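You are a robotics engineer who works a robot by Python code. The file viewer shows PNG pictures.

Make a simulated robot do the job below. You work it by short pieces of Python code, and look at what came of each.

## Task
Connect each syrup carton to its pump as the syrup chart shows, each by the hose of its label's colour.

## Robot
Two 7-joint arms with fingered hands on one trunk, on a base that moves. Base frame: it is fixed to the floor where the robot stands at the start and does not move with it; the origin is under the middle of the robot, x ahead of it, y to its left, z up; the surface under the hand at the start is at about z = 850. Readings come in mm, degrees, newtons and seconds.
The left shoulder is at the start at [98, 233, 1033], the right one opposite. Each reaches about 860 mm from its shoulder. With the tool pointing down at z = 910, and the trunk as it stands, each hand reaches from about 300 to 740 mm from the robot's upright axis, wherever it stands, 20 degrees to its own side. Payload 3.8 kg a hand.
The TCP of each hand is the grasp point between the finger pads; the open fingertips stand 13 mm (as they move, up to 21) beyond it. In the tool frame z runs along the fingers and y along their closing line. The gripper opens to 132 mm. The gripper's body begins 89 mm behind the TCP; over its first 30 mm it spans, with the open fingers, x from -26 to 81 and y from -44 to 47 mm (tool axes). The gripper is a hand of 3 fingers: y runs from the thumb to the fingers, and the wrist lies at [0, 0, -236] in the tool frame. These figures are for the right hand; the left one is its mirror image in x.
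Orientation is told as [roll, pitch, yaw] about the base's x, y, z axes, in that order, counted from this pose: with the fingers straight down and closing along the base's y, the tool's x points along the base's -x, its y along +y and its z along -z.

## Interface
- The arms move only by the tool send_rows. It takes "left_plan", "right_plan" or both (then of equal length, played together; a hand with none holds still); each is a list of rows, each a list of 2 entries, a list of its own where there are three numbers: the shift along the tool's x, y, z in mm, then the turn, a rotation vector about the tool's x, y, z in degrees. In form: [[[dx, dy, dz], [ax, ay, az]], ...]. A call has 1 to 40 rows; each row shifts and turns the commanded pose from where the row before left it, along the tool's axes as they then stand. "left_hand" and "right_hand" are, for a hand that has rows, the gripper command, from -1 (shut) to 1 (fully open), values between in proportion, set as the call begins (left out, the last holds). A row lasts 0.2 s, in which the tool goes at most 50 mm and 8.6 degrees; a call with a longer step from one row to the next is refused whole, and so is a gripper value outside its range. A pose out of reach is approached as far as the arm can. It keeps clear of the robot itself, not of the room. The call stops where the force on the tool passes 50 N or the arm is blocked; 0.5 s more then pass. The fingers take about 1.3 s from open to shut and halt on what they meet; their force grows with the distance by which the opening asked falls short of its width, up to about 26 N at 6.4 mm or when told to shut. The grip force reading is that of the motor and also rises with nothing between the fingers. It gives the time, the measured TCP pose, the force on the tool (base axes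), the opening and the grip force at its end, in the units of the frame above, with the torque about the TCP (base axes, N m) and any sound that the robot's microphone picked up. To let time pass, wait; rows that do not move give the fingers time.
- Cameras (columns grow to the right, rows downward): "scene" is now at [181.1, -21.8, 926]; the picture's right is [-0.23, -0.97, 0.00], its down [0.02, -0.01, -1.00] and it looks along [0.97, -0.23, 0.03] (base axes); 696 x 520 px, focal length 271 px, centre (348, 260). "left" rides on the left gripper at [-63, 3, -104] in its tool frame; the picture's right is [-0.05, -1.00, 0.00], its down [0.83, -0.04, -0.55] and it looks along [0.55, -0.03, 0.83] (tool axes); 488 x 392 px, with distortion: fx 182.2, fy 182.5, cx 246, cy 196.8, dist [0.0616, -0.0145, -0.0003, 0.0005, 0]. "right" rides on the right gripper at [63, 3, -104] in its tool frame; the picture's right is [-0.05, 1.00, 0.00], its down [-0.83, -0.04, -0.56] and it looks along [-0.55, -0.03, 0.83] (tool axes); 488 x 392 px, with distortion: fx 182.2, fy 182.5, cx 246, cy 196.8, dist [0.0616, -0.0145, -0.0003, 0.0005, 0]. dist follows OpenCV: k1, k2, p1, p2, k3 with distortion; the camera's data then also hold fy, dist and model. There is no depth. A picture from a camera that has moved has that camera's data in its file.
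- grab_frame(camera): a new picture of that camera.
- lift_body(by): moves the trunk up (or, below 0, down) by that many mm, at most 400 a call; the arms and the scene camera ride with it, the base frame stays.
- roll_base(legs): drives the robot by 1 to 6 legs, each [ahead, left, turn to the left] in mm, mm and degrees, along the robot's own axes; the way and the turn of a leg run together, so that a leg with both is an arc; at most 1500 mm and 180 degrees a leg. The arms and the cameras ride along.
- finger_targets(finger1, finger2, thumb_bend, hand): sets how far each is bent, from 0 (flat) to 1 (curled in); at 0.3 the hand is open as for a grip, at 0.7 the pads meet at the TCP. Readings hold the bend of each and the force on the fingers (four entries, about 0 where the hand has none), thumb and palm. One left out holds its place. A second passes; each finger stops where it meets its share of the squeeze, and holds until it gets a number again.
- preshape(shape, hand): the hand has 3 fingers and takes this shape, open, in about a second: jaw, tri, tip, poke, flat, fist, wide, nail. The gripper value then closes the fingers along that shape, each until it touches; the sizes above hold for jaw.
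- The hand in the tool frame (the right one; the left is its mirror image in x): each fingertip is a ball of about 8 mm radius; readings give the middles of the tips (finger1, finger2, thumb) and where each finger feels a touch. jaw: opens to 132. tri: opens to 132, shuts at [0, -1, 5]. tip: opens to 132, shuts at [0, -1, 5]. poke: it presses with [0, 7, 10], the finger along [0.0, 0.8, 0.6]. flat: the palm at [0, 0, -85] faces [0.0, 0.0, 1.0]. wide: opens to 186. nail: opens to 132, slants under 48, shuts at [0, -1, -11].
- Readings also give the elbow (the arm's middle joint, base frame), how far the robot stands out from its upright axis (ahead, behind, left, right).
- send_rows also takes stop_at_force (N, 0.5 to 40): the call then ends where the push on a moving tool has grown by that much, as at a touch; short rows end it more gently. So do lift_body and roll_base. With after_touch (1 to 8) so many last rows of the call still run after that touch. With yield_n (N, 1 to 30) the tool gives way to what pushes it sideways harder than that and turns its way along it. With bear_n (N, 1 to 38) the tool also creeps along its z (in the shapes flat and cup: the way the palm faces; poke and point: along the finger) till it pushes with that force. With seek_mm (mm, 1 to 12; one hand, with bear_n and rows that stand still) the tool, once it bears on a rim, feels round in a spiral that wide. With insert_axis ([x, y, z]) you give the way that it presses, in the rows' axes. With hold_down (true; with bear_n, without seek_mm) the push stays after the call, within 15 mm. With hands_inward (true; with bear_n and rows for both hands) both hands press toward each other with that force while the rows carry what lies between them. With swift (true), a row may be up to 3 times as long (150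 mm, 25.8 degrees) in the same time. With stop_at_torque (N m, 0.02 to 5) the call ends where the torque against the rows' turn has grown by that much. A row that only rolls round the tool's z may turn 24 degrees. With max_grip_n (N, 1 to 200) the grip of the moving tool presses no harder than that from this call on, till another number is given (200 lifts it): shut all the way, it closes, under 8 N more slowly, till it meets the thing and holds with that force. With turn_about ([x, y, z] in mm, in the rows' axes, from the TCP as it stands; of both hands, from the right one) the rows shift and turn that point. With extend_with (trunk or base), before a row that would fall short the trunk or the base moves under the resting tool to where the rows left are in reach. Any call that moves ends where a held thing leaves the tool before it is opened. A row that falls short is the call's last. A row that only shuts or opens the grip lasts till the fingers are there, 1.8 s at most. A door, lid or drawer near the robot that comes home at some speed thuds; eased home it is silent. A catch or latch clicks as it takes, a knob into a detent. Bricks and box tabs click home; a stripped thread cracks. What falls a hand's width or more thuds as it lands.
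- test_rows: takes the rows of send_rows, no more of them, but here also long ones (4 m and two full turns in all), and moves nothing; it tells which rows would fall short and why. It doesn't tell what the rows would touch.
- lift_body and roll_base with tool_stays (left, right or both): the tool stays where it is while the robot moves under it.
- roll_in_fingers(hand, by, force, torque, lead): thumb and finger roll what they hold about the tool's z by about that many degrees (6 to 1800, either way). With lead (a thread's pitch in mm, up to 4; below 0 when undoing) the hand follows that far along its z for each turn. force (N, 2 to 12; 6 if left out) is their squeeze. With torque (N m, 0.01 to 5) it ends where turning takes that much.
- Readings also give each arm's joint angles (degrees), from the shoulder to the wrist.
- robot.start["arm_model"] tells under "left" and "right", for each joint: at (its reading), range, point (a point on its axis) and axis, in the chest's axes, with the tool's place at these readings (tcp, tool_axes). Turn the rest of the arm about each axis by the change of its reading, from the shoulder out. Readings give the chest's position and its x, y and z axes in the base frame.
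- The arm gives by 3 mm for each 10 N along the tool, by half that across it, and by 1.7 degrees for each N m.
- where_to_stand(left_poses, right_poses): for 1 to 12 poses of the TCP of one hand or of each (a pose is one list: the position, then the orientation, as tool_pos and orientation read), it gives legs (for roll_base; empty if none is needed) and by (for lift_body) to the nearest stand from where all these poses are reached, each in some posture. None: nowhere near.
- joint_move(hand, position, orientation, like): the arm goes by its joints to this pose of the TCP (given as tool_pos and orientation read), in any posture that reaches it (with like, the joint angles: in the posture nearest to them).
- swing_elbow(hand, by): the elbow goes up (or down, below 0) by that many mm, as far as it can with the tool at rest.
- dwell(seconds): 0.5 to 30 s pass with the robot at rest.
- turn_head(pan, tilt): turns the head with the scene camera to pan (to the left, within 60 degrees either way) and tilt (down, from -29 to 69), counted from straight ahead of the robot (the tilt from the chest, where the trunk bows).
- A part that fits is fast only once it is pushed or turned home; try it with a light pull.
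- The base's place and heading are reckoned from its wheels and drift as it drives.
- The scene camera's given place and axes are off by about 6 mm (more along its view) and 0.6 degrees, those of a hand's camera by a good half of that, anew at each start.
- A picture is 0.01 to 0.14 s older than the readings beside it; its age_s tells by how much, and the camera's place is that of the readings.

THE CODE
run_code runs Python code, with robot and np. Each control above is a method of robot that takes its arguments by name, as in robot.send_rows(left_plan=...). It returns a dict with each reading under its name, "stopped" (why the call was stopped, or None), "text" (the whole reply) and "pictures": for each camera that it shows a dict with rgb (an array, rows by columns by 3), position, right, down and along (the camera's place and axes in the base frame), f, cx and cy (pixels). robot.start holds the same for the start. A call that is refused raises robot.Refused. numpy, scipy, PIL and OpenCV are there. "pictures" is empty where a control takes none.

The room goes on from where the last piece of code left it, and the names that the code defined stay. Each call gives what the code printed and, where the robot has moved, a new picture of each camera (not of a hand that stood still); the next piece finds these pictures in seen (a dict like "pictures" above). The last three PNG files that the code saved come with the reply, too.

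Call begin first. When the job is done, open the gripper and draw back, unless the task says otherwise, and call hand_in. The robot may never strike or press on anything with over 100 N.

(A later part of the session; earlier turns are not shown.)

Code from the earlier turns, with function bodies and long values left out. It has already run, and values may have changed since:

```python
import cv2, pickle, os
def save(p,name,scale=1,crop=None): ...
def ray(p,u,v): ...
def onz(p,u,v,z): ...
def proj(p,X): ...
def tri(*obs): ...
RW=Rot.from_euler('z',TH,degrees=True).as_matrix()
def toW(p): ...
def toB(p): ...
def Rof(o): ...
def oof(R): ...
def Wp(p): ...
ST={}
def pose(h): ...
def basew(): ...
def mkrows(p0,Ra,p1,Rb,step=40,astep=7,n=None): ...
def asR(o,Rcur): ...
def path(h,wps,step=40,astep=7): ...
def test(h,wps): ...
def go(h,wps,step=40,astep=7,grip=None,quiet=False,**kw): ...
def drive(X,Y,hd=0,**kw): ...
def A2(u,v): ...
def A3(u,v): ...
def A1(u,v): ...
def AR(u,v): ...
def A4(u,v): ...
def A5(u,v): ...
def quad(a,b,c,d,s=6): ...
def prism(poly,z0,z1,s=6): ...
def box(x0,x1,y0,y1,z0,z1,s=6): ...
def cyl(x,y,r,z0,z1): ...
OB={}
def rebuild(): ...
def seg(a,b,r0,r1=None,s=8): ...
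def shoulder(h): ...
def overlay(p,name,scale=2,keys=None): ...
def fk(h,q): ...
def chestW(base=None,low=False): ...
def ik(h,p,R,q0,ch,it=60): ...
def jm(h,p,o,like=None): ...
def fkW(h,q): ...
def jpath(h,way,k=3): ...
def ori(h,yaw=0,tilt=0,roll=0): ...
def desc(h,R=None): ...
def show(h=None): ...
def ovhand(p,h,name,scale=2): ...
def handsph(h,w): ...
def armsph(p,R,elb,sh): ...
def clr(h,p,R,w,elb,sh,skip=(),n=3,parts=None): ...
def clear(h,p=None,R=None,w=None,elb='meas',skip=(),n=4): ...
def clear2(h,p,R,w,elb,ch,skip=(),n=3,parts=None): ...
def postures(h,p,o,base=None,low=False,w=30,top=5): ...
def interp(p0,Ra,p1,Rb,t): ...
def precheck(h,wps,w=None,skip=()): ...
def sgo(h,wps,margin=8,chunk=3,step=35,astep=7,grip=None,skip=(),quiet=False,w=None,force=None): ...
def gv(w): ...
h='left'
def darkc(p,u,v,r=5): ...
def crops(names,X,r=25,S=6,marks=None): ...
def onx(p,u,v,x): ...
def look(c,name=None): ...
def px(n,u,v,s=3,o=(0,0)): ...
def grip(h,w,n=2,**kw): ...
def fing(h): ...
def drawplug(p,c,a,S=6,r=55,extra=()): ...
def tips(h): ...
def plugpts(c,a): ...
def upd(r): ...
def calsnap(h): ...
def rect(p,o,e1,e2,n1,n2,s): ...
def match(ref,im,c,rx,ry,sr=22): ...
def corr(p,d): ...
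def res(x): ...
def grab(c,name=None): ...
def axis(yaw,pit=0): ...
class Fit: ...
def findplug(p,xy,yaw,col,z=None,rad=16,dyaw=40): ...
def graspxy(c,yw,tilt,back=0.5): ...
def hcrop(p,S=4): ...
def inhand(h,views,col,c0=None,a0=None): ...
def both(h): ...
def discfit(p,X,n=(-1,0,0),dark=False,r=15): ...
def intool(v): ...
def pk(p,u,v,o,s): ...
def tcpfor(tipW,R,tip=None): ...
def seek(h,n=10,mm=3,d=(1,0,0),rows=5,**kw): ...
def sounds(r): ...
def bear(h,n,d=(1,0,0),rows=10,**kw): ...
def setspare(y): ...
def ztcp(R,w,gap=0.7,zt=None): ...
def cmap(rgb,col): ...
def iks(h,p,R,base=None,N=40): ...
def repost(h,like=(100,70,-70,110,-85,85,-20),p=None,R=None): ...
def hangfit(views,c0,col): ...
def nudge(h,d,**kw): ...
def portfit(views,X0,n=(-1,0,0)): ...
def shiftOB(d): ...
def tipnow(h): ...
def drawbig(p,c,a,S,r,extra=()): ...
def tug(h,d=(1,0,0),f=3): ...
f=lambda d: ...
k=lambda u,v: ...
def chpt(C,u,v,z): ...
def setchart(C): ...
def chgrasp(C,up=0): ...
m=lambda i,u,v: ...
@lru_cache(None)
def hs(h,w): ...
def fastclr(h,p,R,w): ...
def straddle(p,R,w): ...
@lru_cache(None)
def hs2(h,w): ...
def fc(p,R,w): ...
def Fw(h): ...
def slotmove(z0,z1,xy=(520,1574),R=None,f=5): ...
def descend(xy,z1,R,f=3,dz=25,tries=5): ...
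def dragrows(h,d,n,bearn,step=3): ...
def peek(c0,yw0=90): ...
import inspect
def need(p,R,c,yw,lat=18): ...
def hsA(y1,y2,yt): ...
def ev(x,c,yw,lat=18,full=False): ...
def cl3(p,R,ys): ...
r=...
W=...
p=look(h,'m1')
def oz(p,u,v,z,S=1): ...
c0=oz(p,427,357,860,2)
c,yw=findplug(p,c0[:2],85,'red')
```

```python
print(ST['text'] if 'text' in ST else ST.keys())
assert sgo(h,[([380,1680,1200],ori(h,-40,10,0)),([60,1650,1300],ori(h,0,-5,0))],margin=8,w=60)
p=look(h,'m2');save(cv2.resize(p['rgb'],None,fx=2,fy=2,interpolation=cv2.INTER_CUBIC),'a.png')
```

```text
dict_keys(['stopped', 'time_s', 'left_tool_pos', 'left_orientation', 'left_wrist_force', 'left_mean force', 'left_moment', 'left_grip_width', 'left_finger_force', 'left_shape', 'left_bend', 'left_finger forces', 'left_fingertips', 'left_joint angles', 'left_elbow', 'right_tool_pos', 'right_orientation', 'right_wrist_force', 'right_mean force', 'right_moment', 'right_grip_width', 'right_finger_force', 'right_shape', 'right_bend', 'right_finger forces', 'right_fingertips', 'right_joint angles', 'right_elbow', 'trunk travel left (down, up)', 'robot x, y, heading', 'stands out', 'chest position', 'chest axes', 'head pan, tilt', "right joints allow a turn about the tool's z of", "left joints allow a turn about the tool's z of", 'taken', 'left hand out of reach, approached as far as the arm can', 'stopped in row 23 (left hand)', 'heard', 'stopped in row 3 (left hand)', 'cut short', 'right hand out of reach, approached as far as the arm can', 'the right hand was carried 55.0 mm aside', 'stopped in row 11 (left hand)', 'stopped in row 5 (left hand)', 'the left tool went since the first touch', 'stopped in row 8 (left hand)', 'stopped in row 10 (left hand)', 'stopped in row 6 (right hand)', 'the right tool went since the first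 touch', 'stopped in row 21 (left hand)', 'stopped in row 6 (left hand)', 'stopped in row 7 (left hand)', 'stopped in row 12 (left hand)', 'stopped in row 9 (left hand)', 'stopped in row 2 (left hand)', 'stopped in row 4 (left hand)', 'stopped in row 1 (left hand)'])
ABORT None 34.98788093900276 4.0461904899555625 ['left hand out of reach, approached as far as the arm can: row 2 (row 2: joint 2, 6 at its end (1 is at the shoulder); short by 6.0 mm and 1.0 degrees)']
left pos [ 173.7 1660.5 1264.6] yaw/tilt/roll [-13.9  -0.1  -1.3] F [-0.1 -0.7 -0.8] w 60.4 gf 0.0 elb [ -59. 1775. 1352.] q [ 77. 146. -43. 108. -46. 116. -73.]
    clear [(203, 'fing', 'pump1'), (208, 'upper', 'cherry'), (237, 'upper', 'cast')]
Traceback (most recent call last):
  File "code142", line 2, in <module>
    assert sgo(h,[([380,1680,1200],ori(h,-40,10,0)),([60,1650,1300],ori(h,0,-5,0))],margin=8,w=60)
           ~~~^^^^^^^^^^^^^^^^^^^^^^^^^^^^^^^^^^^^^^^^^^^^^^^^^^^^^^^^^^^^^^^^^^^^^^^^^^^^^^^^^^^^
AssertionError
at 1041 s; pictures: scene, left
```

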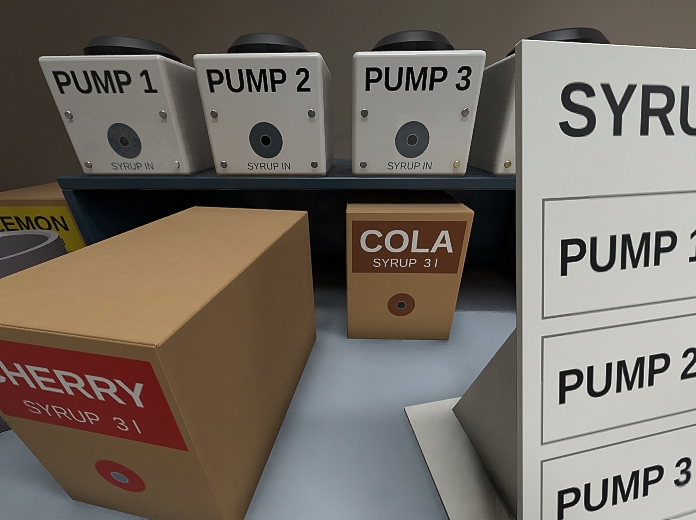

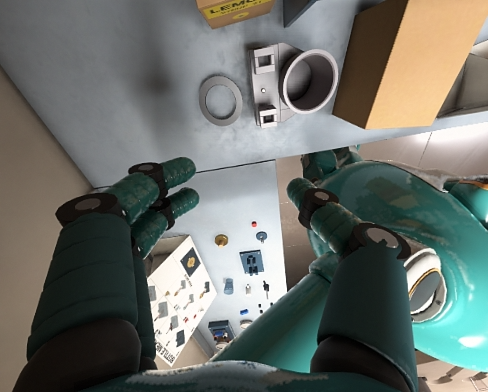

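```python
print(ST['stands out'],ST['trunk travel left (down, up)'],ST['chest position'],ST['chest axes'])
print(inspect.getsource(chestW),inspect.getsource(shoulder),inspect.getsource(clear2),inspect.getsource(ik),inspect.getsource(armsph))
p=look(h,'m2');save(cv2.resize(p['rgb'],None,fx=2,fy=2,interpolation=cv2.INTER_CUBIC),'a.png')
for u,v in((276,160),(286,300),(320,150)): print(oz(p,u,v,851))
print(oz(p,305,165,50),oz(p,330,160,100))
```

```text
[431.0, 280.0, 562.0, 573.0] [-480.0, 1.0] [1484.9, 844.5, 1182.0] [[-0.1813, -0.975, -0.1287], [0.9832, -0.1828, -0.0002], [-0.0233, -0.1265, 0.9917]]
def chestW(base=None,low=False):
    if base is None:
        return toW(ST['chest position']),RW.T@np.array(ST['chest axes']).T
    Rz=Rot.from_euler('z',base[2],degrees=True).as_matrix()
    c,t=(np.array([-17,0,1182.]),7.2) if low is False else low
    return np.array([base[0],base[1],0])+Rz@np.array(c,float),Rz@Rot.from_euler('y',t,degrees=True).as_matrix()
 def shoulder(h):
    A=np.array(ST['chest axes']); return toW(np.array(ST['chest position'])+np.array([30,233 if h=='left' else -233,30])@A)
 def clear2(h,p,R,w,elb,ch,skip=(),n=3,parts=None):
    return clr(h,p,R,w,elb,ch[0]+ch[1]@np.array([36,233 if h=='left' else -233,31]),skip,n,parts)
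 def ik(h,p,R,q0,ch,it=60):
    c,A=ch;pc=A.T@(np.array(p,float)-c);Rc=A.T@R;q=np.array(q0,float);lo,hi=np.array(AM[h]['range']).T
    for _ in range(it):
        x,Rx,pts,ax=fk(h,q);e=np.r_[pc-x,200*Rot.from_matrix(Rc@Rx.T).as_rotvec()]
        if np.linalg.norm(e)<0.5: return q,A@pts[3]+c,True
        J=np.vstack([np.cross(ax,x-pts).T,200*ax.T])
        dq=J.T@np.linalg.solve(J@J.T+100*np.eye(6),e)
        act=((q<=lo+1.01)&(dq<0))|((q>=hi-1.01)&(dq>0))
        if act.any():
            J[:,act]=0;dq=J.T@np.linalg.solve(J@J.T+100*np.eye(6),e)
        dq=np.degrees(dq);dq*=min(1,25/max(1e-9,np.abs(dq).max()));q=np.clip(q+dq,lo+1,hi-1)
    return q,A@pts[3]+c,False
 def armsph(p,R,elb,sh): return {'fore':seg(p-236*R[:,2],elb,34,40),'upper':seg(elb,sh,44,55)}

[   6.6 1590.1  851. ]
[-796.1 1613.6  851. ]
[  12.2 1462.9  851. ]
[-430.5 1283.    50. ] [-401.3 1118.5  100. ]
at 1042 s; pictures: scene, a.png
```

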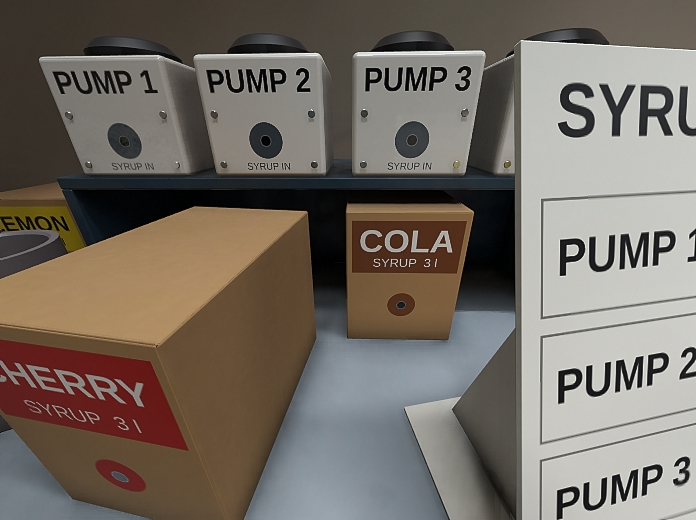

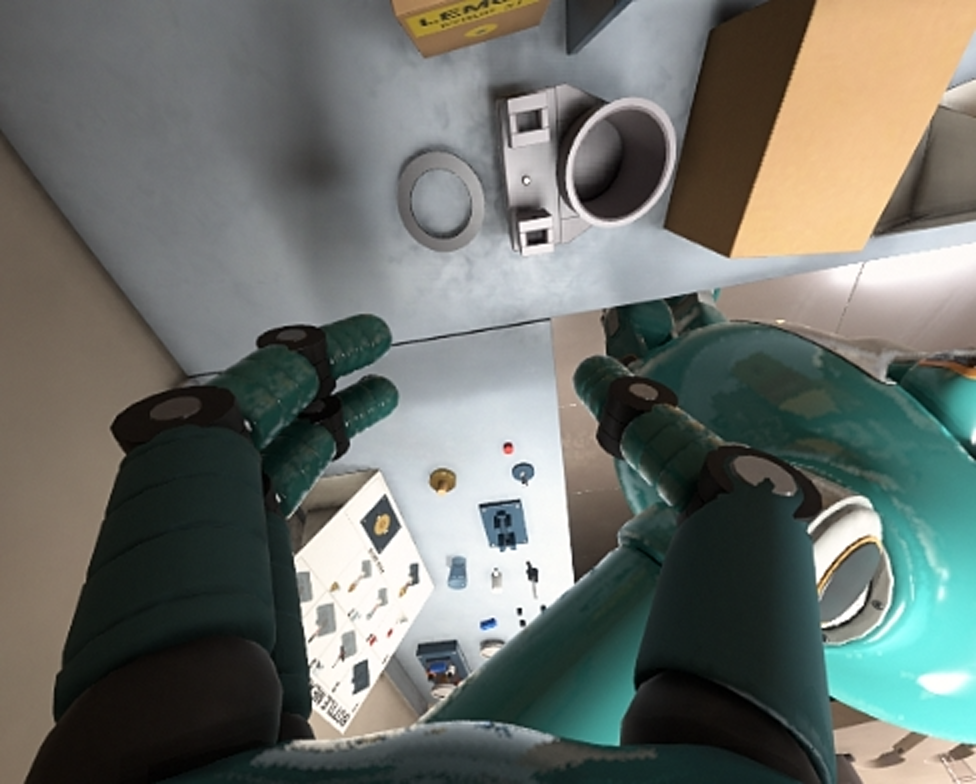

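```python
assert sgo(h,[([280,1690,1220],ori(h,0,15,0))],margin=8,w=60)
repost(h,like=(100,80,-80,80,-80,80,-40),p=[330,1720,1150],R=ori(h,25,20,0))
pA=look(h,'m1')
assert sgo(h,[([440,1770,1060],ori(h,25,20,0))],margin=8,w=110,grip=gv(110))
pB=look(h,'m2')
def circ(c,r,z,n=40): return np.array([[c[0]+r*np.cos(t),c[1]+r*np.sin(t),z] for t in np.linspace(0,2*np.pi,n)])
def ov(p,pts,S=2,gain=1.2):
    im=cv2.resize(np.clip(p['rgb']*gain,0,255).astype(np.uint8),None,fx=S,fy=S,interpolation=cv2.INTER_CUBIC)
    for u,v in proj(p,np.array(pts,float)): cv2.circle(im,(int((u+.5)*S),int((v+.5)*S)),1,(0,255,0),-1)
    return im
pts=np.vstack([circ((472,1783),38,972),circ((472,1783),38,851)])
save(ov(pA,pts)[:500],'a.png');save(ov(pB,pts)[:500],'b.png')
```

```text
left pos [ 281.8 1689.2 1218.3] yaw/tilt/roll [-0.1 15.1 -0.1] F [-0.3  0.   0.3] w 60.4 gf 0.0 elb [ -40. 1786. 1333.] q [ 81. 143. -56. 108. -62.  95. -66.]
    clear [(156, 'fing', 'pump1'), (205, 'fing', 'shelf'), (207, 'fing', 'lemon')]
aim [102. 137. -79. 113. -85.  93. -38.] [  -3. 1803. 1282.] True [(136, 'fing', 'lemon')]
left pos [ 330.2 1718.5 1150. ] yaw/tilt/roll [25.1 19.9  0.1] F [-0.3 -0.2  0.2] w 60.4 gf 0.1 elb [  -2. 1805. 1278.] q [104. 137. -81. 112. -86.  94. -38.]
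    clear [(136, 'fing', 'lemon'), (154, 'fing', 'pump1'), (174, 'fing', 'shelf')]
left pos [ 439.3 1771.7 1060.7] yaw/tilt/roll [25.  20.  -0.1] F [ 0.  -0.5  0.3] w 109.6 gf 0.1 elb [  73. 1780. 1289.] q [ 97. 124. -97.  90. -87.  72. -48.]
    clear [(51, 'fing', 'lemon'), (80, 'fing', 'glass'), (112, 'cam', 'wall')]
at 1048 s; pictures: scene, left, a.png, b.png
```

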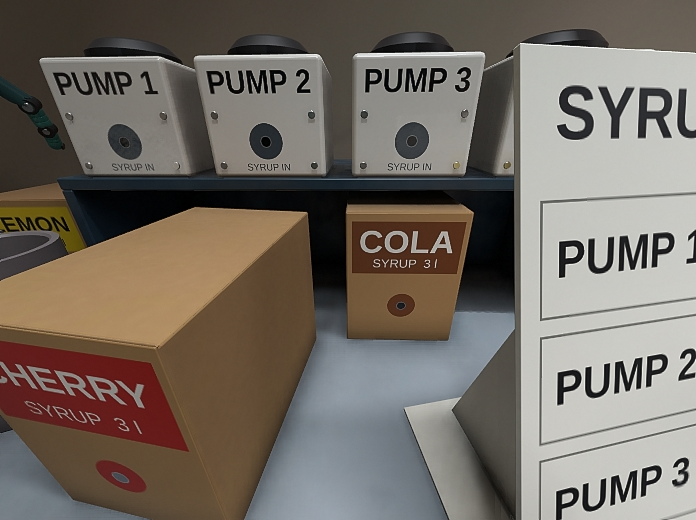

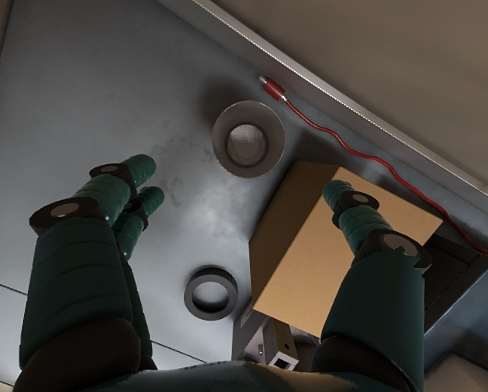

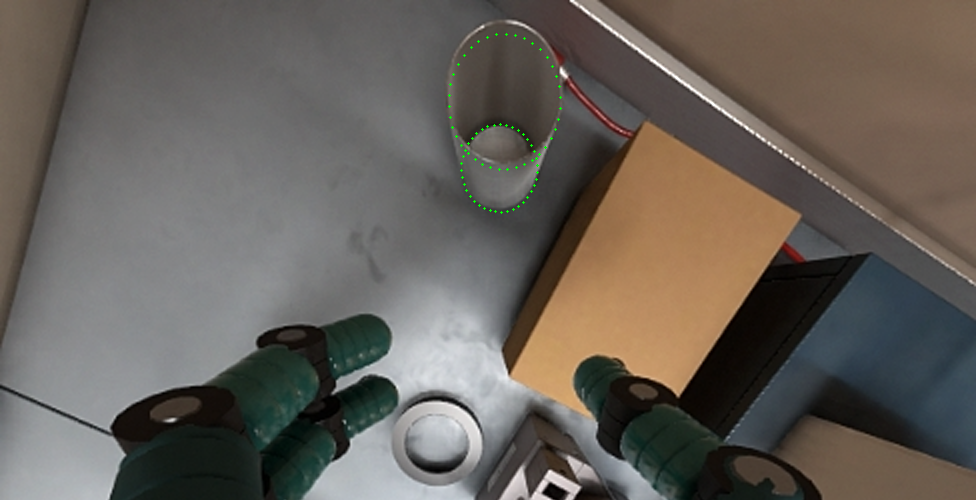

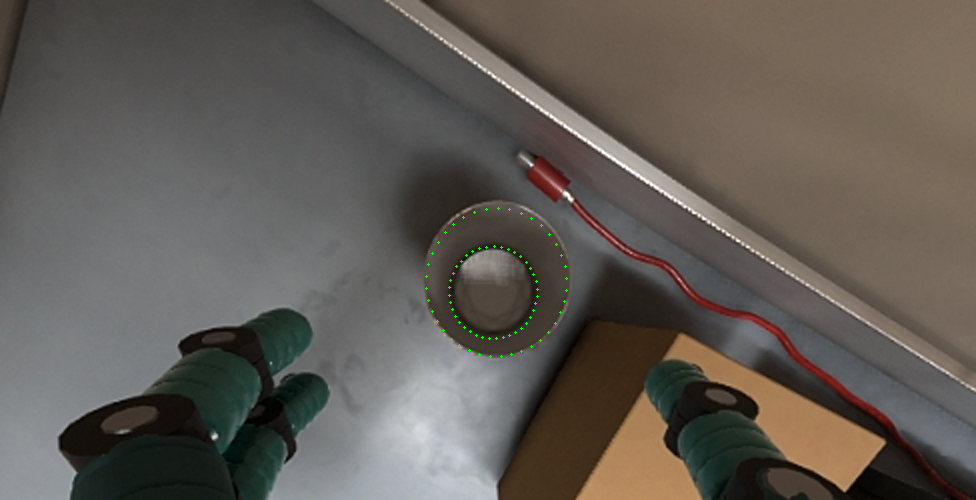

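```python
c,yw=findplug(pB,[562,1786],85,'red',rad=12,dyaw=15)
for u,v in((312,0),(420,70),(500,120),(640,205),(800,300),(970,398)): print('foot',oz(pB,u,v,851,2))
for u,v in((572,201),(600,228),(635,255),(668,268),(700,302),(750,316),(800,357),(860,403),(930,470)): print('cable',oz(pB,u,v,854.5,2))
pts=np.vstack([circ((474,1784),38,980)])
save(np.hstack([ov(pA,pts)[0:400,350:750],ov(pB,pts)[80:480,300:700]]),'b.png')
save(drawplug(pB,c,axis(yw),6,50,[[x,y,851] for x in(575,585) for y in(1750,1780,1810)]),'a.png')
```

```text
plug [ 566.6 1786.6  860. ] yaw 83.6 score 77
foot [ 582.8 1987.9  851. ]
foot [ 584.  1905.3  851. ]
foot [ 585.8 1838.7  851. ]
foot [ 588.7 1710.5  851. ]
foot [ 589.9 1549.2  851. ]
foot [ 591.8 1364.3  851. ]
cable [ 564.3 1760.9  854.5]
cable [ 558.3 1730.3  854.5]
cable [ 554.6 1693.5  854.5]
cable [ 559.  1663.5  854.5]
cable [ 549.1 1623.7  854.5]
cable [ 559.1 1579.6  854.5]
cable [ 550.9 1520.1  854.5]
cable [ 542.6 1447.9  854.5]
cable [ 522.5 1350.   854.5]
at 1048 s; pictures: b.png, a.png
```

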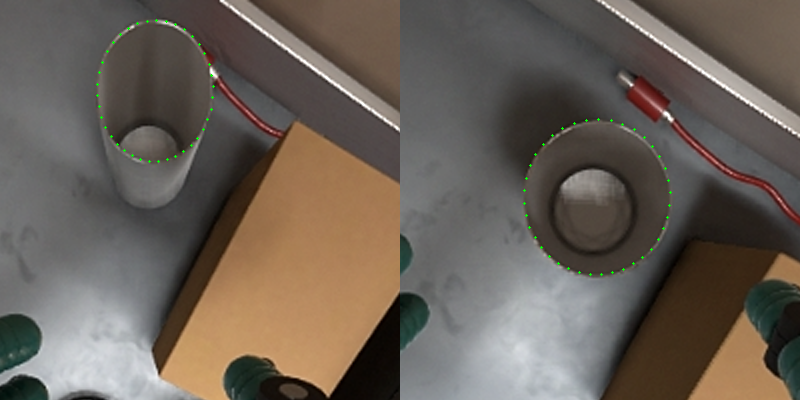

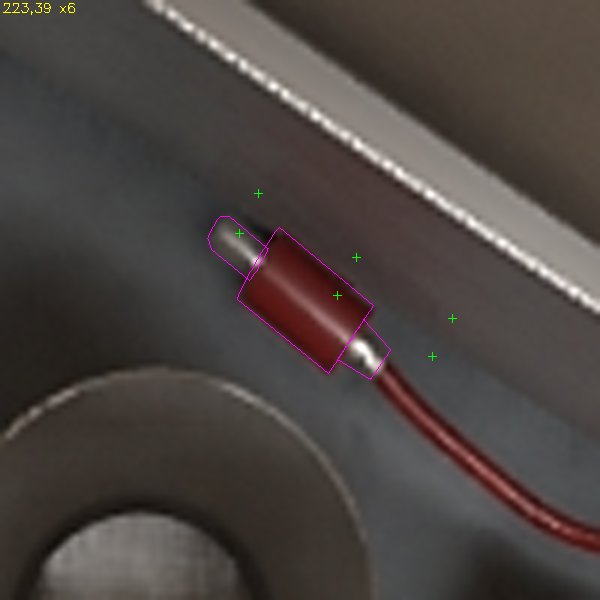

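```python
CUP=np.array([474,1784.]);Rc=ori(h,25,18,0)
OB['glass']=np.vstack([circ(CUP,38,z) for z in np.arange(851,981,5.6)]);rebuild()
pc=np.array([*CUP,948.])-5*Rc[:,2];print(pc,clear(h,pc,Rc,w=104,elb=None))
assert sgo(h,[(pc+[0,0,70],Rc)],margin=6,w=104,grip=gv(104))
assert sgo(h,[(pc,Rc)],margin=4,w=104,force=3,step=15)
p=look(h,'m1');save(ov(p,circ(CUP,38,980)),'a.png')
```

```text
[ 472.6 1783.3  952.8] [(14, 'fing', 'glass'), (16, 'fing', 'lemon'), (54, 'body', 'glass'), (55, 'body', 'lemon')]
left pos [ 471.7 1781.3 1023.4] yaw/tilt/roll [24.8 17.9  0. ] F [ 0.2  0.9 -0.7] w 103.7 gf 0.1 elb [ 109. 1765. 1289.] q [  94.  116. -103.   78.  -80.   66.  -54.]
    clear [(29, 'fing', 'lemon'), (33, 'fing', 'glass'), (75, 'cam', 'wall')]
left pos [ 472.6 1782.9  951.4] yaw/tilt/roll [24.8 18.   0. ] F [0.7 0.5 0.2] w 104.0 gf 0.2 elb [ 129. 1757. 1283.] q [  86.  112. -109.   79.  -77.   52.  -52.]
    clear [(15, 'fing', 'glass'), (15, 'fing', 'lemon'), (53, 'body', 'glass')]
at 1053 s; pictures: scene, left, a.png
```

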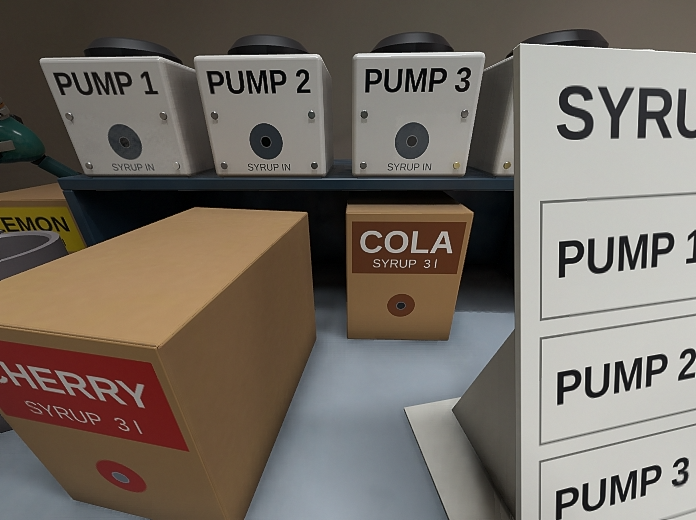

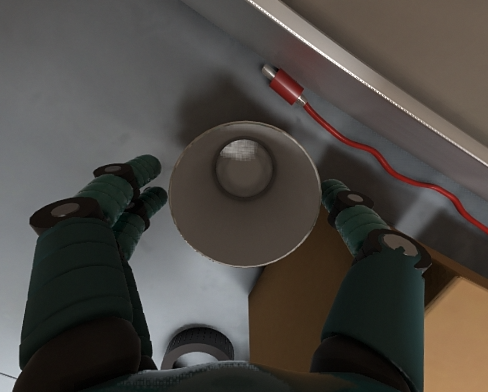

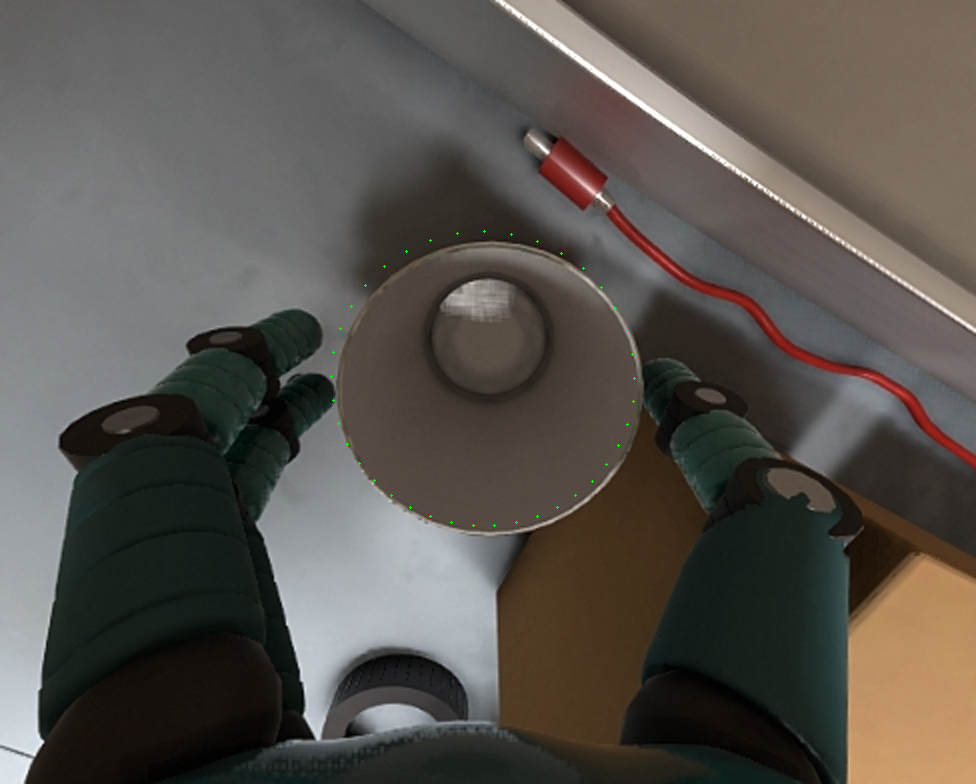

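```python
pc=pose(h)[0]+np.array([-2,-1.5,0]);go(h,[(pc,Rc)],step=2,quiet=True)
grip(h,0,n=8,max_grip_n=10);fing(h);print(Fw(h),pose(h)[0])
PCUP=pose(h)[0].copy();RCUP=pose(h)[1].copy()
r=go(h,[(PCUP+[0,0,25],Rc)],step=5);fing(h)
upd(robot.dwell(seconds=1));print(np.array(ST['left_mean force'])@RW)
```

```text
w 68.6 gf 9.9 ff [4.8, 4.5, 0.0, 0.0, 9.6, 0.1] tips [[-12.6, 41.4, 5.0], [11.3, 40.1, 5.1], [0.2, -46.4, 3.7]] touch [[-9.5, 36.3, 5.1], [9.6, 34.7, 6.3], [-0.2, -39.0, 4.6]]
[ 1.3 -0.7  0.1] [ 470.2 1782.1  951.9]
left pos [ 470.4 1780.6  977. ] yaw/tilt/roll [24.7 18.   0.1] F [ 0.3  0.3 -0.4] w 68.6 gf 10.4 elb [ 117. 1760. 1284.] q [  88.  114. -106.   80.  -78.   57.  -52.]
    clear [(-4, 'fing', 'glass'), (23, 'fing', 'lemon'), (73, 'body', 'lemon')]
 w 68.6 gf 10.4 ff [4.9, 4.5, 0.0, 0.1, 9.4, 0.0] tips [[-12.6, 41.4, 5.0], [11.3, 40.1, 5.1], [0.2, -46.4, 3.7]] touch [[-9.3, 35.9, 5.2], [9.1, 35.5, 5.9], [-0.3, -38.9, 3.9]]
[ 0.1 -0.1 -1.5]
at 1059 s; pictures: scene, left
```

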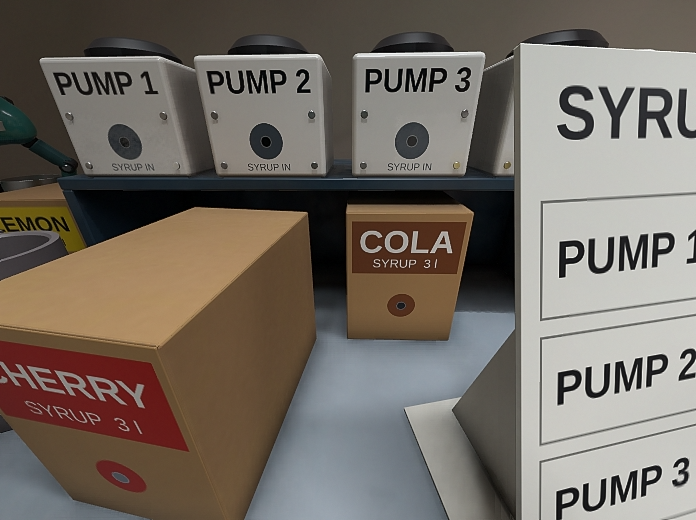

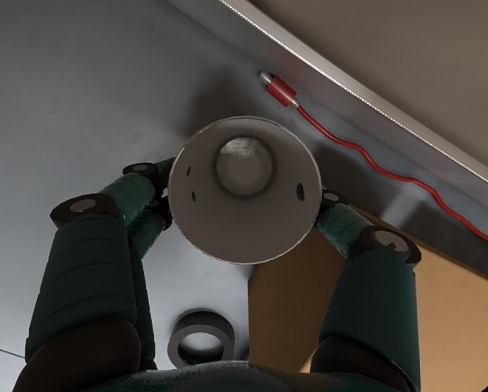

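```python
del OB['glass'];rebuild()
Rc2=ori(h,45,18,0);PC2=np.array([300,1985,PCUP[2]])
test(h,[([400,1860,977],ori(h,35,18,0)),(PC2+[0,0,25],Rc2),(PC2,Rc2)])
assert sgo(h,[([400,1860,977],ori(h,35,18,0)),(PC2+[0,0,20],Rc2)],margin=8,w=70,step=20,astep=4)
r=go(h,[(PC2+[0,0,-4],Rc2)],step=2,stop_at_force=2.5);fing(h)
upd(robot.dwell(seconds=1));print(np.array(ST['left_mean force'])@RW)
```

```text
every row is in reach
left fingertips at the last pose, as now bent (base frame): [[2317.0, 638.0, 950.0], [2296.0, 647.0, 943.0], [2269.0, 565.0, 948.0]]
left pos [ 299.1 1985.   972.5] yaw/tilt/roll [45.1 18.1 -0.1] F [-0.2 -1.  -1.4] w 68.6 gf 10.0 elb [  -8. 1801. 1277.] q [  94.  138. -120.   76.  -75.   55.  -62.]
    clear [(201, 'cam', 'table'), (203, 'body', 'table'), (208, 'upper', 'cherry')]
left pos [ 301.4 1985.8  953.1] yaw/tilt/roll [44.9 18.  -0.1] F [-0.8  0.9 -1. ] w 68.5 gf 9.8 elb [   0. 1803. 1277.] q [  95.  136. -124.   75.  -74.   52.  -63.]
    clear [(182, 'cam', 'table'), (183, 'body', 'table'), (208, 'upper', 'cherry')]
STOPPED stopped in row 13 (left hand): the force on the tool changed by as much as was asked; the commanded pose now lies on the row's line, as far along as the tool got
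 w 68.5 gf 9.8 ff [4.9, 4.7, 0.1, 0.0, 9.6, 0.0] tips [[-12.6, 41.4, 5.0], [11.3, 40.1, 5.1], [0.2, -46.4, 3.7]] touch [[-9.0, 36.4, 5.4], [9.0, 34.7, 6.2], [0.3, -39.0, 4.3]]
[ 0.1 -0.1 -0.7]
at 1069 s; pictures: scene, left
```

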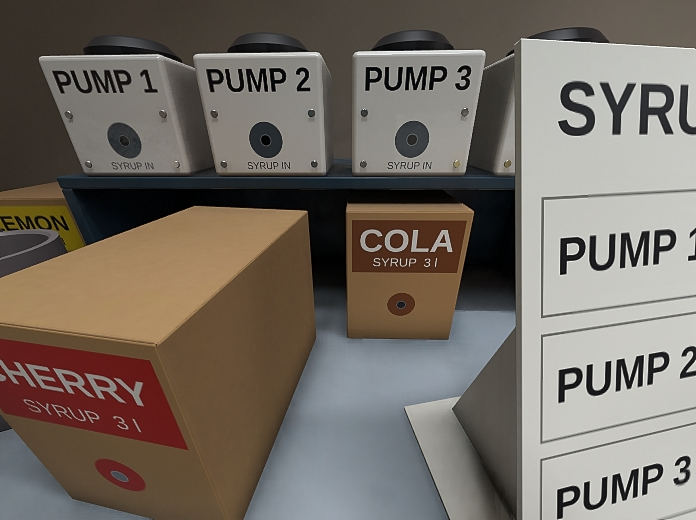

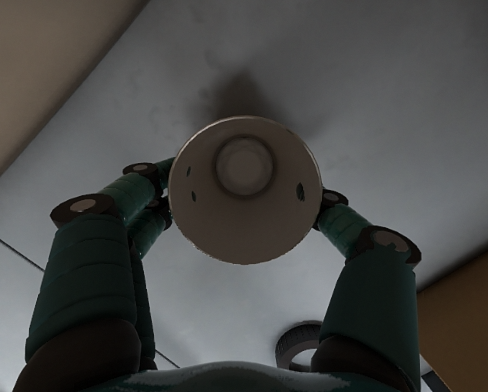

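```python
nudge(h,[0,0,-1]);PC2=pose(h)[0].copy();RC2=pose(h)[1].copy()
grip(h,104,n=6);fing(h)
assert sgo(h,[(PC2+[0,0,75],Rc2)],margin=4,w=104,step=20)
CUP2=(PC2+5*RC2[:,2])[:2];OB['glass']=cyl(*CUP2,38,851,980);rebuild()
p=look(h,'m1');save(ov(p,circ(CUP2,38,980)),'a.png')
for rl in(-30,-35,-40,-45):
    R=ori(h,80,0,rl);p_=np.array([561,1742,869.])
    q,e,ok=ik(h,p_,R,ST['left_joint angles'],chestW());S=hs(h,-16)[:,:3]@R.T+p_
    print(rl,ok,q.round(),e.round(),clear2(h,p_,R,-16,e,chestW(),n=4),(S[:,2]-hs(h,-16)[:,3]).min())
```

```text
w 101.8 gf 0.1 ff [0.1, 0.0, 0.1, 0.1, 0.0, 0.0] tips [[-12.1, 60.2, 4.9], [11.7, 59.0, 4.5], [-0.2, -61.4, 4.0]] touch None
left pos [ 300.1 1985.2 1026.9] yaw/tilt/roll [45.  17.8  0.4] F [-0.3 -0.6  0.1] w 101.8 gf 0.1 elb [ -11. 1800. 1289.] q [  90.  139. -109.   74.  -75.   64.  -64.]
    clear [(206, 'upper', 'cherry'), (235, 'fing', 'lemon'), (235, 'upper', 'cast')]
-30 True [  82.   94. -130.   61.  -17.   25.  -37.] [ 202. 1705. 1240.] [(-3, 'fing', 'lip'), (7, 'fing', 'wall'), (13, 'cam', 'lemon'), (29, 'body', 'lemon')] 856.6698729810778
-35 True [  80.   96. -127.   65.  -10.   18.  -46.] [ 192. 1716. 1241.] [(1, 'fing', 'lip'), (12, 'fing', 'wall'), (13, 'cam', 'lemon'), (31, 'body', 'lemon')] 854.9982001471228
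-40 True [  70.   99. -116.   69.   -0.   12.  -58.] [ 181. 1729. 1236.] [(1, 'fing', 'lip'), (15, 'cam', 'lemon'), (16, 'fing', 'wall'), (31, 'body', 'lemon')] 852.7231875696666
-45 True [ 45. 100. -87.  72.   8.   8. -70.] [ 164. 1746. 1223.] [(0, 'fing', 'lip'), (15, 'fing', 'wall'), (16, 'cam', 'lemon'), (32, 'body', 'lemon')] 850.5035559286647
at 1074 s; pictures: scene, left, a.png
```

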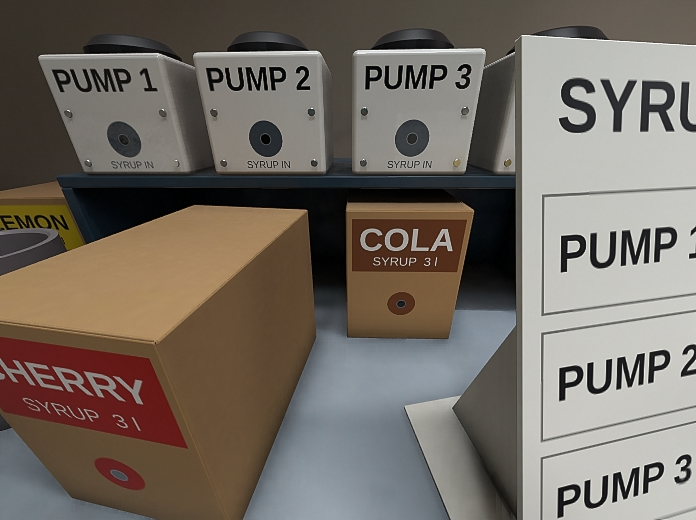

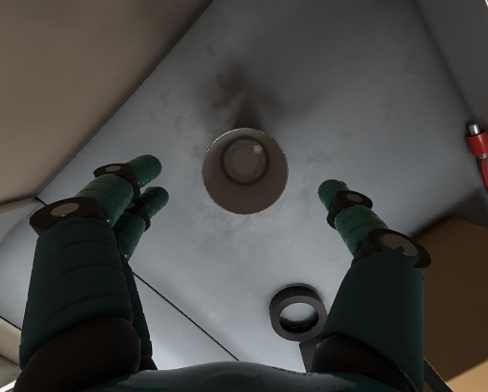

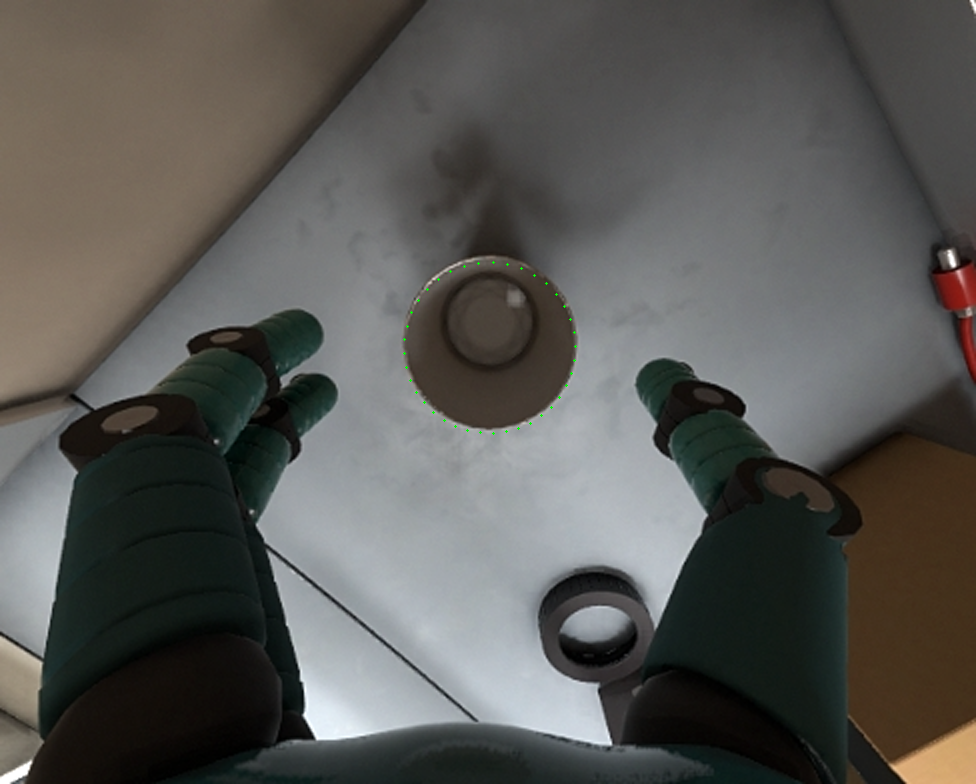

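```python
Rp=ori(h,80,0,-35)
assert sgo(h,[([400,1860,1050],ori(h,60,8,-15))],margin=8,w=104)
grip(h,0,n=7,max_grip_n=25)
assert sgo(h,[([510,1775,960],Rp),([552,1744,900],Rp)],margin=4,w=-16)
r=go(h,[([559,1742,880],Rp)],step=3,stop_at_force=3);fing(h);print(tips(h))
p=look(h,'m1');save(drawplug(p,np.array([566.6,1786.6,860]),axis(83.6),4,80,[[*t[:2],855] for t in tips(h)]),'a.png')
```

```text
left pos [ 399.8 1860.3 1050.3] yaw/tilt/roll [ 60.    8.  -15.3] F [-0.2 -0.3 -0.2] w 101.8 gf 0.1 elb [  42. 1792. 1292.] q [  91.  129. -101.   74.  -66.   68.  -38.]
    clear [(76, 'fing', 'glass'), (132, 'fing', 'wall'), (141, 'fing', 'lemon')]
left pos [ 553.4 1746.4  900.5] yaw/tilt/roll [ 79.9   0.  -34.9] F [ 0.6  0.2 -0.1] w 0.0 gf 24.9 elb [ 171. 1730. 1259.] q [  82.  101. -124.   69.  -26.   20.  -34.]
    clear [(5, 'fing', 'lip'), (17, 'fing', 'wall'), (18, 'cam', 'lemon')]
left pos [ 557.7 1740.9  881.1] yaw/tilt/roll [ 79.9   0.  -34.9] F [ 0.1 -0.4 -0.1] w 0.0 gf 24.2 elb [ 182. 1720. 1243.] q [  77.   98. -121.   67.  -21.   19.  -38.]
    clear [(1, 'fing', 'lip'), (12, 'cam', 'lemon'), (13, 'fing', 'wall')]
 w 0.0 gf 24.2 ff [0.0, 0.0, 0.0, 0.0, 0.0, 0.0] tips [[-12.5, -0.4, 4.4], [12.0, 0.1, 3.7], [0.8, -2.0, 1.6]] touch None
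[[ 562.7 1752.7  877.7]
 [ 557.6 1728.7  878. ]
 [ 560.1 1739.7  880.9]]
at 1089 s; pictures: scene, left, a.png
```

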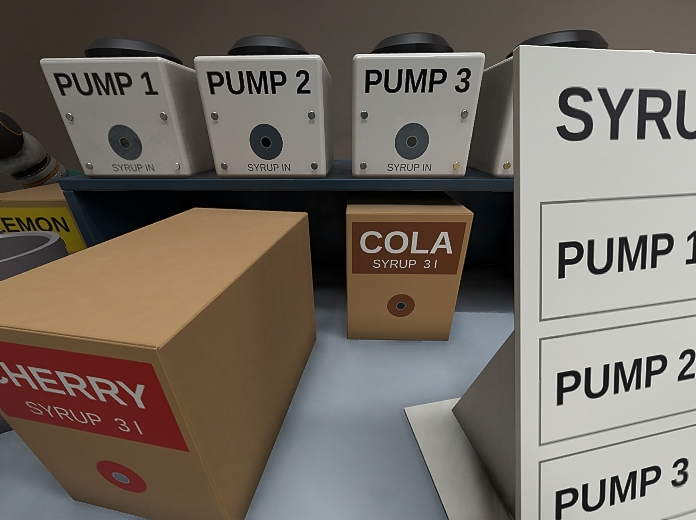

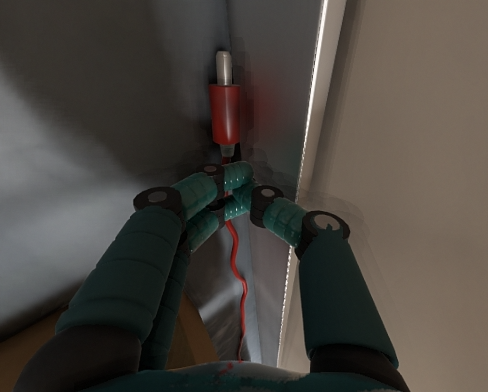

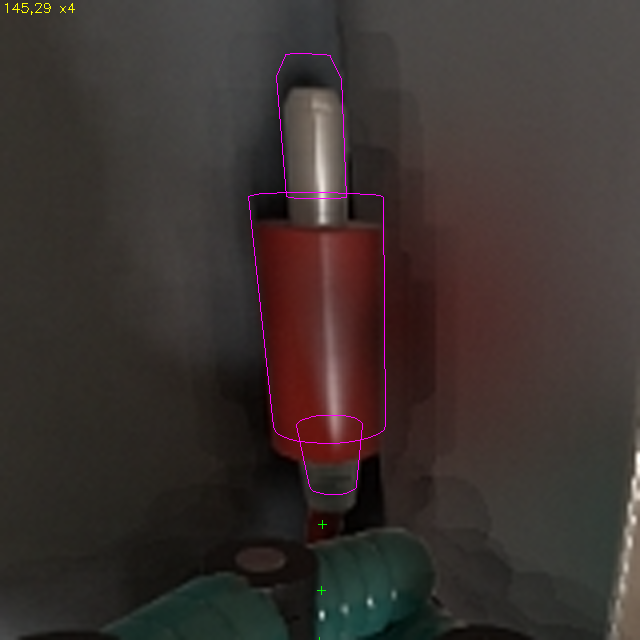

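```python
def dragv(h,d,n,bearn,step=3):
    p,R=pose(h);d=np.array(d,float);k=int(np.linalg.norm(d)/step)+1
    rows=[[[0,0,0],[0,0,0]]]*n+[[(R.T@d/k).tolist(),[0,0,0]]]*k
    r=upd(robot.send_rows(**{h+'_plan':rows},bear_n=bearn,insert_axis=(R.T@np.array([0,0,-1.])).tolist()));print(pose(h)[0],Fw(h),r['stopped']);fing(h);return r
r=go(h,[([561.5,1741,876],Rp),([561.5,1741,864],Rp)],step=2,stop_at_force=2.5);fing(h);print(tips(h))
p=look(h,'m1');i1=hcrop(p)
dragv(h,[-22,10,0],2,2.5);print(tips(h))
p=look(h,'m2');save(np.hstack([i1,hcrop(p)]),'a.png')
```

```text
left pos [ 560.6 1740.6  868.9] yaw/tilt/roll [ 80.1   0.4 -35.6] F [0.3 0.4 2.1] w 0.0 gf 25.3 elb [ 188. 1719. 1239.] q [  73.   96. -118.   65.  -17.   18.  -40.]
    clear [(-2, 'fing', 'lip'), (11, 'cam', 'lemon'), (11, 'fing', 'wall')]
STOPPED stopped in row 10 (left hand): the force on the tool changed by as much as was asked; the commanded pose now lies on the row's line, as far along as the tool got
 w 0.0 gf 25.3 ff [0.0, 0.0, 0.0, 0.1, 0.0, 0.0] tips [[-11.3, -0.8, 4.3], [11.9, -0.8, 4.4], [0.0, -3.6, 2.2]] touch None
[[ 565.6 1751.2  865.9]
 [ 561.7 1728.4  865.7]
 [ 564.7 1739.9  869.2]]
[ 540.6 1750.9  867.4] [-0.8 -1.2  1.5] None
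 w 0.0 gf 25.2 ff [0.0, 0.0, 0.1, 0.0, 0.0, 0.0] tips [[-12.2, -2.2, 3.3], [11.9, -0.8, 4.4], [0.0, -3.6, 2.2]] touch None
[[ 546.3 1762.3  866.1]
 [ 541.7 1738.7  864.2]
 [ 544.7 1750.2  867.7]]
at 1100 s; pictures: scene, left, a.png
```

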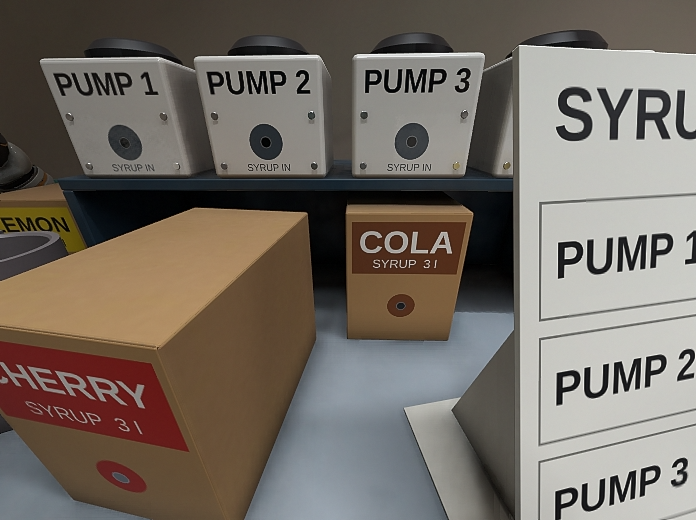

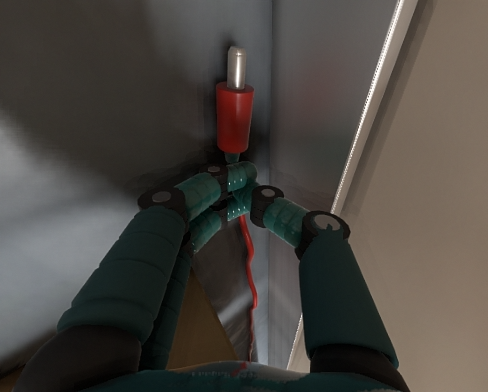

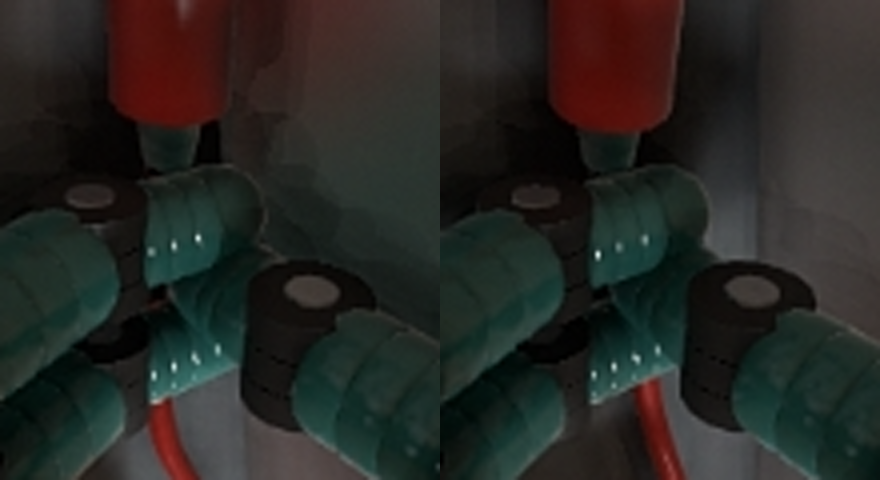

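```python
def dragto(h,xy,R1,bearn,step=4,n=1):
    p,R=pose(h);p1=np.array([*xy,p[2]]);rows=[[[0,0,0],[0,0,0]]]*n+mkrows(p,R,p1,R1,step,2)
    r=upd(robot.send_rows(**{h+'_plan':rows},bear_n=bearn,insert_axis=(R.T@np.array([0,0,-1.])).tolist()));print(pose(h)[0],Fw(h),r['stopped'],tips(h)[:,2]);return r
dragto(h,(510,1772),ori(h,92,0,-35),2.5);i1=look(h,'m1')['rgb']
dragto(h,(470,1790),ori(h,108,0,-33),2.5);i2=look(h,'m1')['rgb'];print(clear(h,w=-16))
save(np.hstack([i1,i2]),'a.png')
```

```text
[ 508.4 1772.3  863.5] [0.2 0.2 3.5] None [862.  860.4 863.7]
[ 471.7 1788.4  864.6] [1.3 0.5 2.1] None [863.1 862.5 864.7]
[(27, 'cam', 'lemon'), (34, 'body', 'lemon'), (45, 'fing', 'lemon'), (47, 'fore', 'lemon')]
at 1109 s; pictures: scene, left, a.png
```

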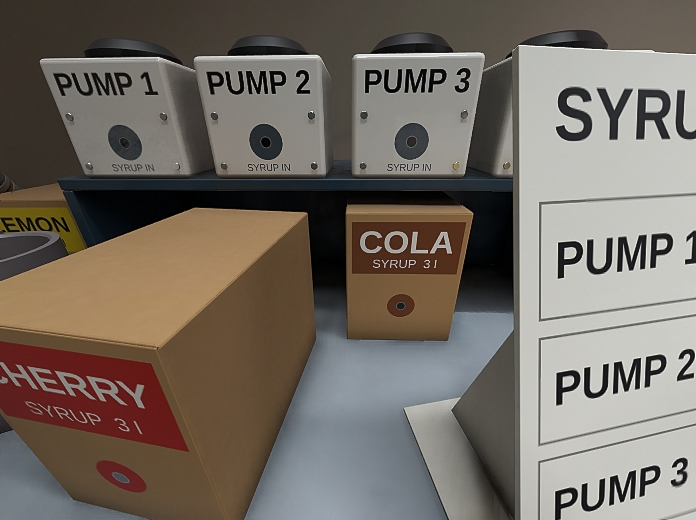

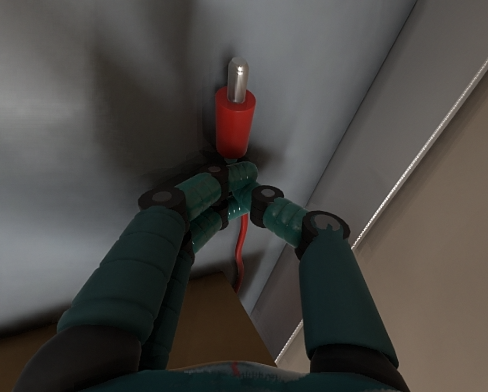

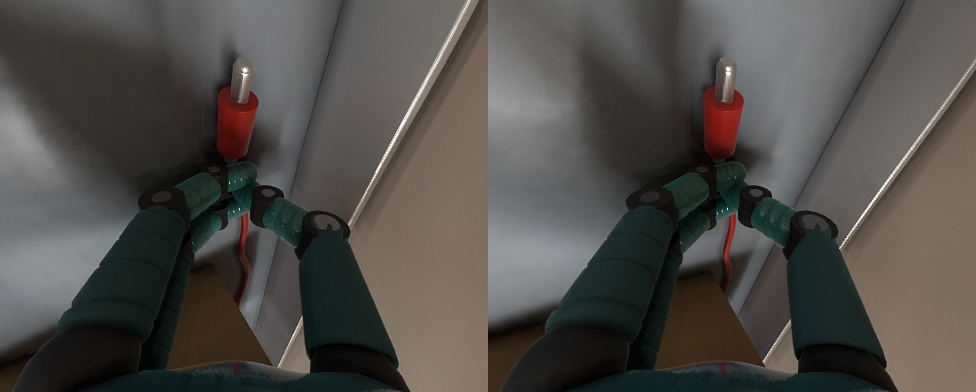

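```python
legs=[((425,1808),126,-28),((365,1822),143,-21),((290,1832),155,-15),((210,1838),162,-10)]
print(precheck(h,[([*xy,865],ori(h,y_,0,r_)) for xy,y_,r_ in legs],-16))
ims=[]
for xy,y_,r_ in legs[:3]:
    r=dragto(h,xy,ori(h,y_,0,r_),2.5);ims.append(look(h,'m1')['rgb'][:300,120:370])
    if r['stopped'] or tips(h)[:,2].min()<859.5: break
save(np.hstack(ims),'a.png');show(h)
```

```text
([((30, 'cam', 'lemon'), [104.0, 114.0, -144.0, 93.0, -110.0, 34.0, 81.0]), ((41, 'body', 'lemon'), [105.0, 121.0, -140.0, 96.0, -104.0, 46.0, 85.0]), ((55, 'body', 'lemon'), [103.0, 133.0, -135.0, 103.0, -102.0, 54.0, 89.0]), ((36, 'fing', 'ring'), [99.0, 146.0, -132.0, 110.0, -100.0, 57.0, 88.0])], 0)
[ 424.1 1809.4  866.1] [-0.  -0.6  2.3] None [864.1 863.8 865.2]
[ 365.4 1821.3  865.2] [-0.2  0.7  1.7] None [862.9 863.  864.2]
[ 289.3 1831.5  865.8] [ 0.8 -0.2  1.9] None [863.2 863.2 864.6]
left pos [ 289.6 1831.5  865.8] yaw/tilt/roll [155.   -0.  -15.1] F [0.2 0.2 2.2] w 0.0 gf 25.1 elb [  23. 1805. 1271.] q [  97.  131. -132.  104. -100.   51.   90.]
    clear [(53, 'fing', 'ring'), (76, 'body', 'lemon'), (77, 'fing', 'lemon')]
at 1122 s; pictures: scene, left, a.png
```

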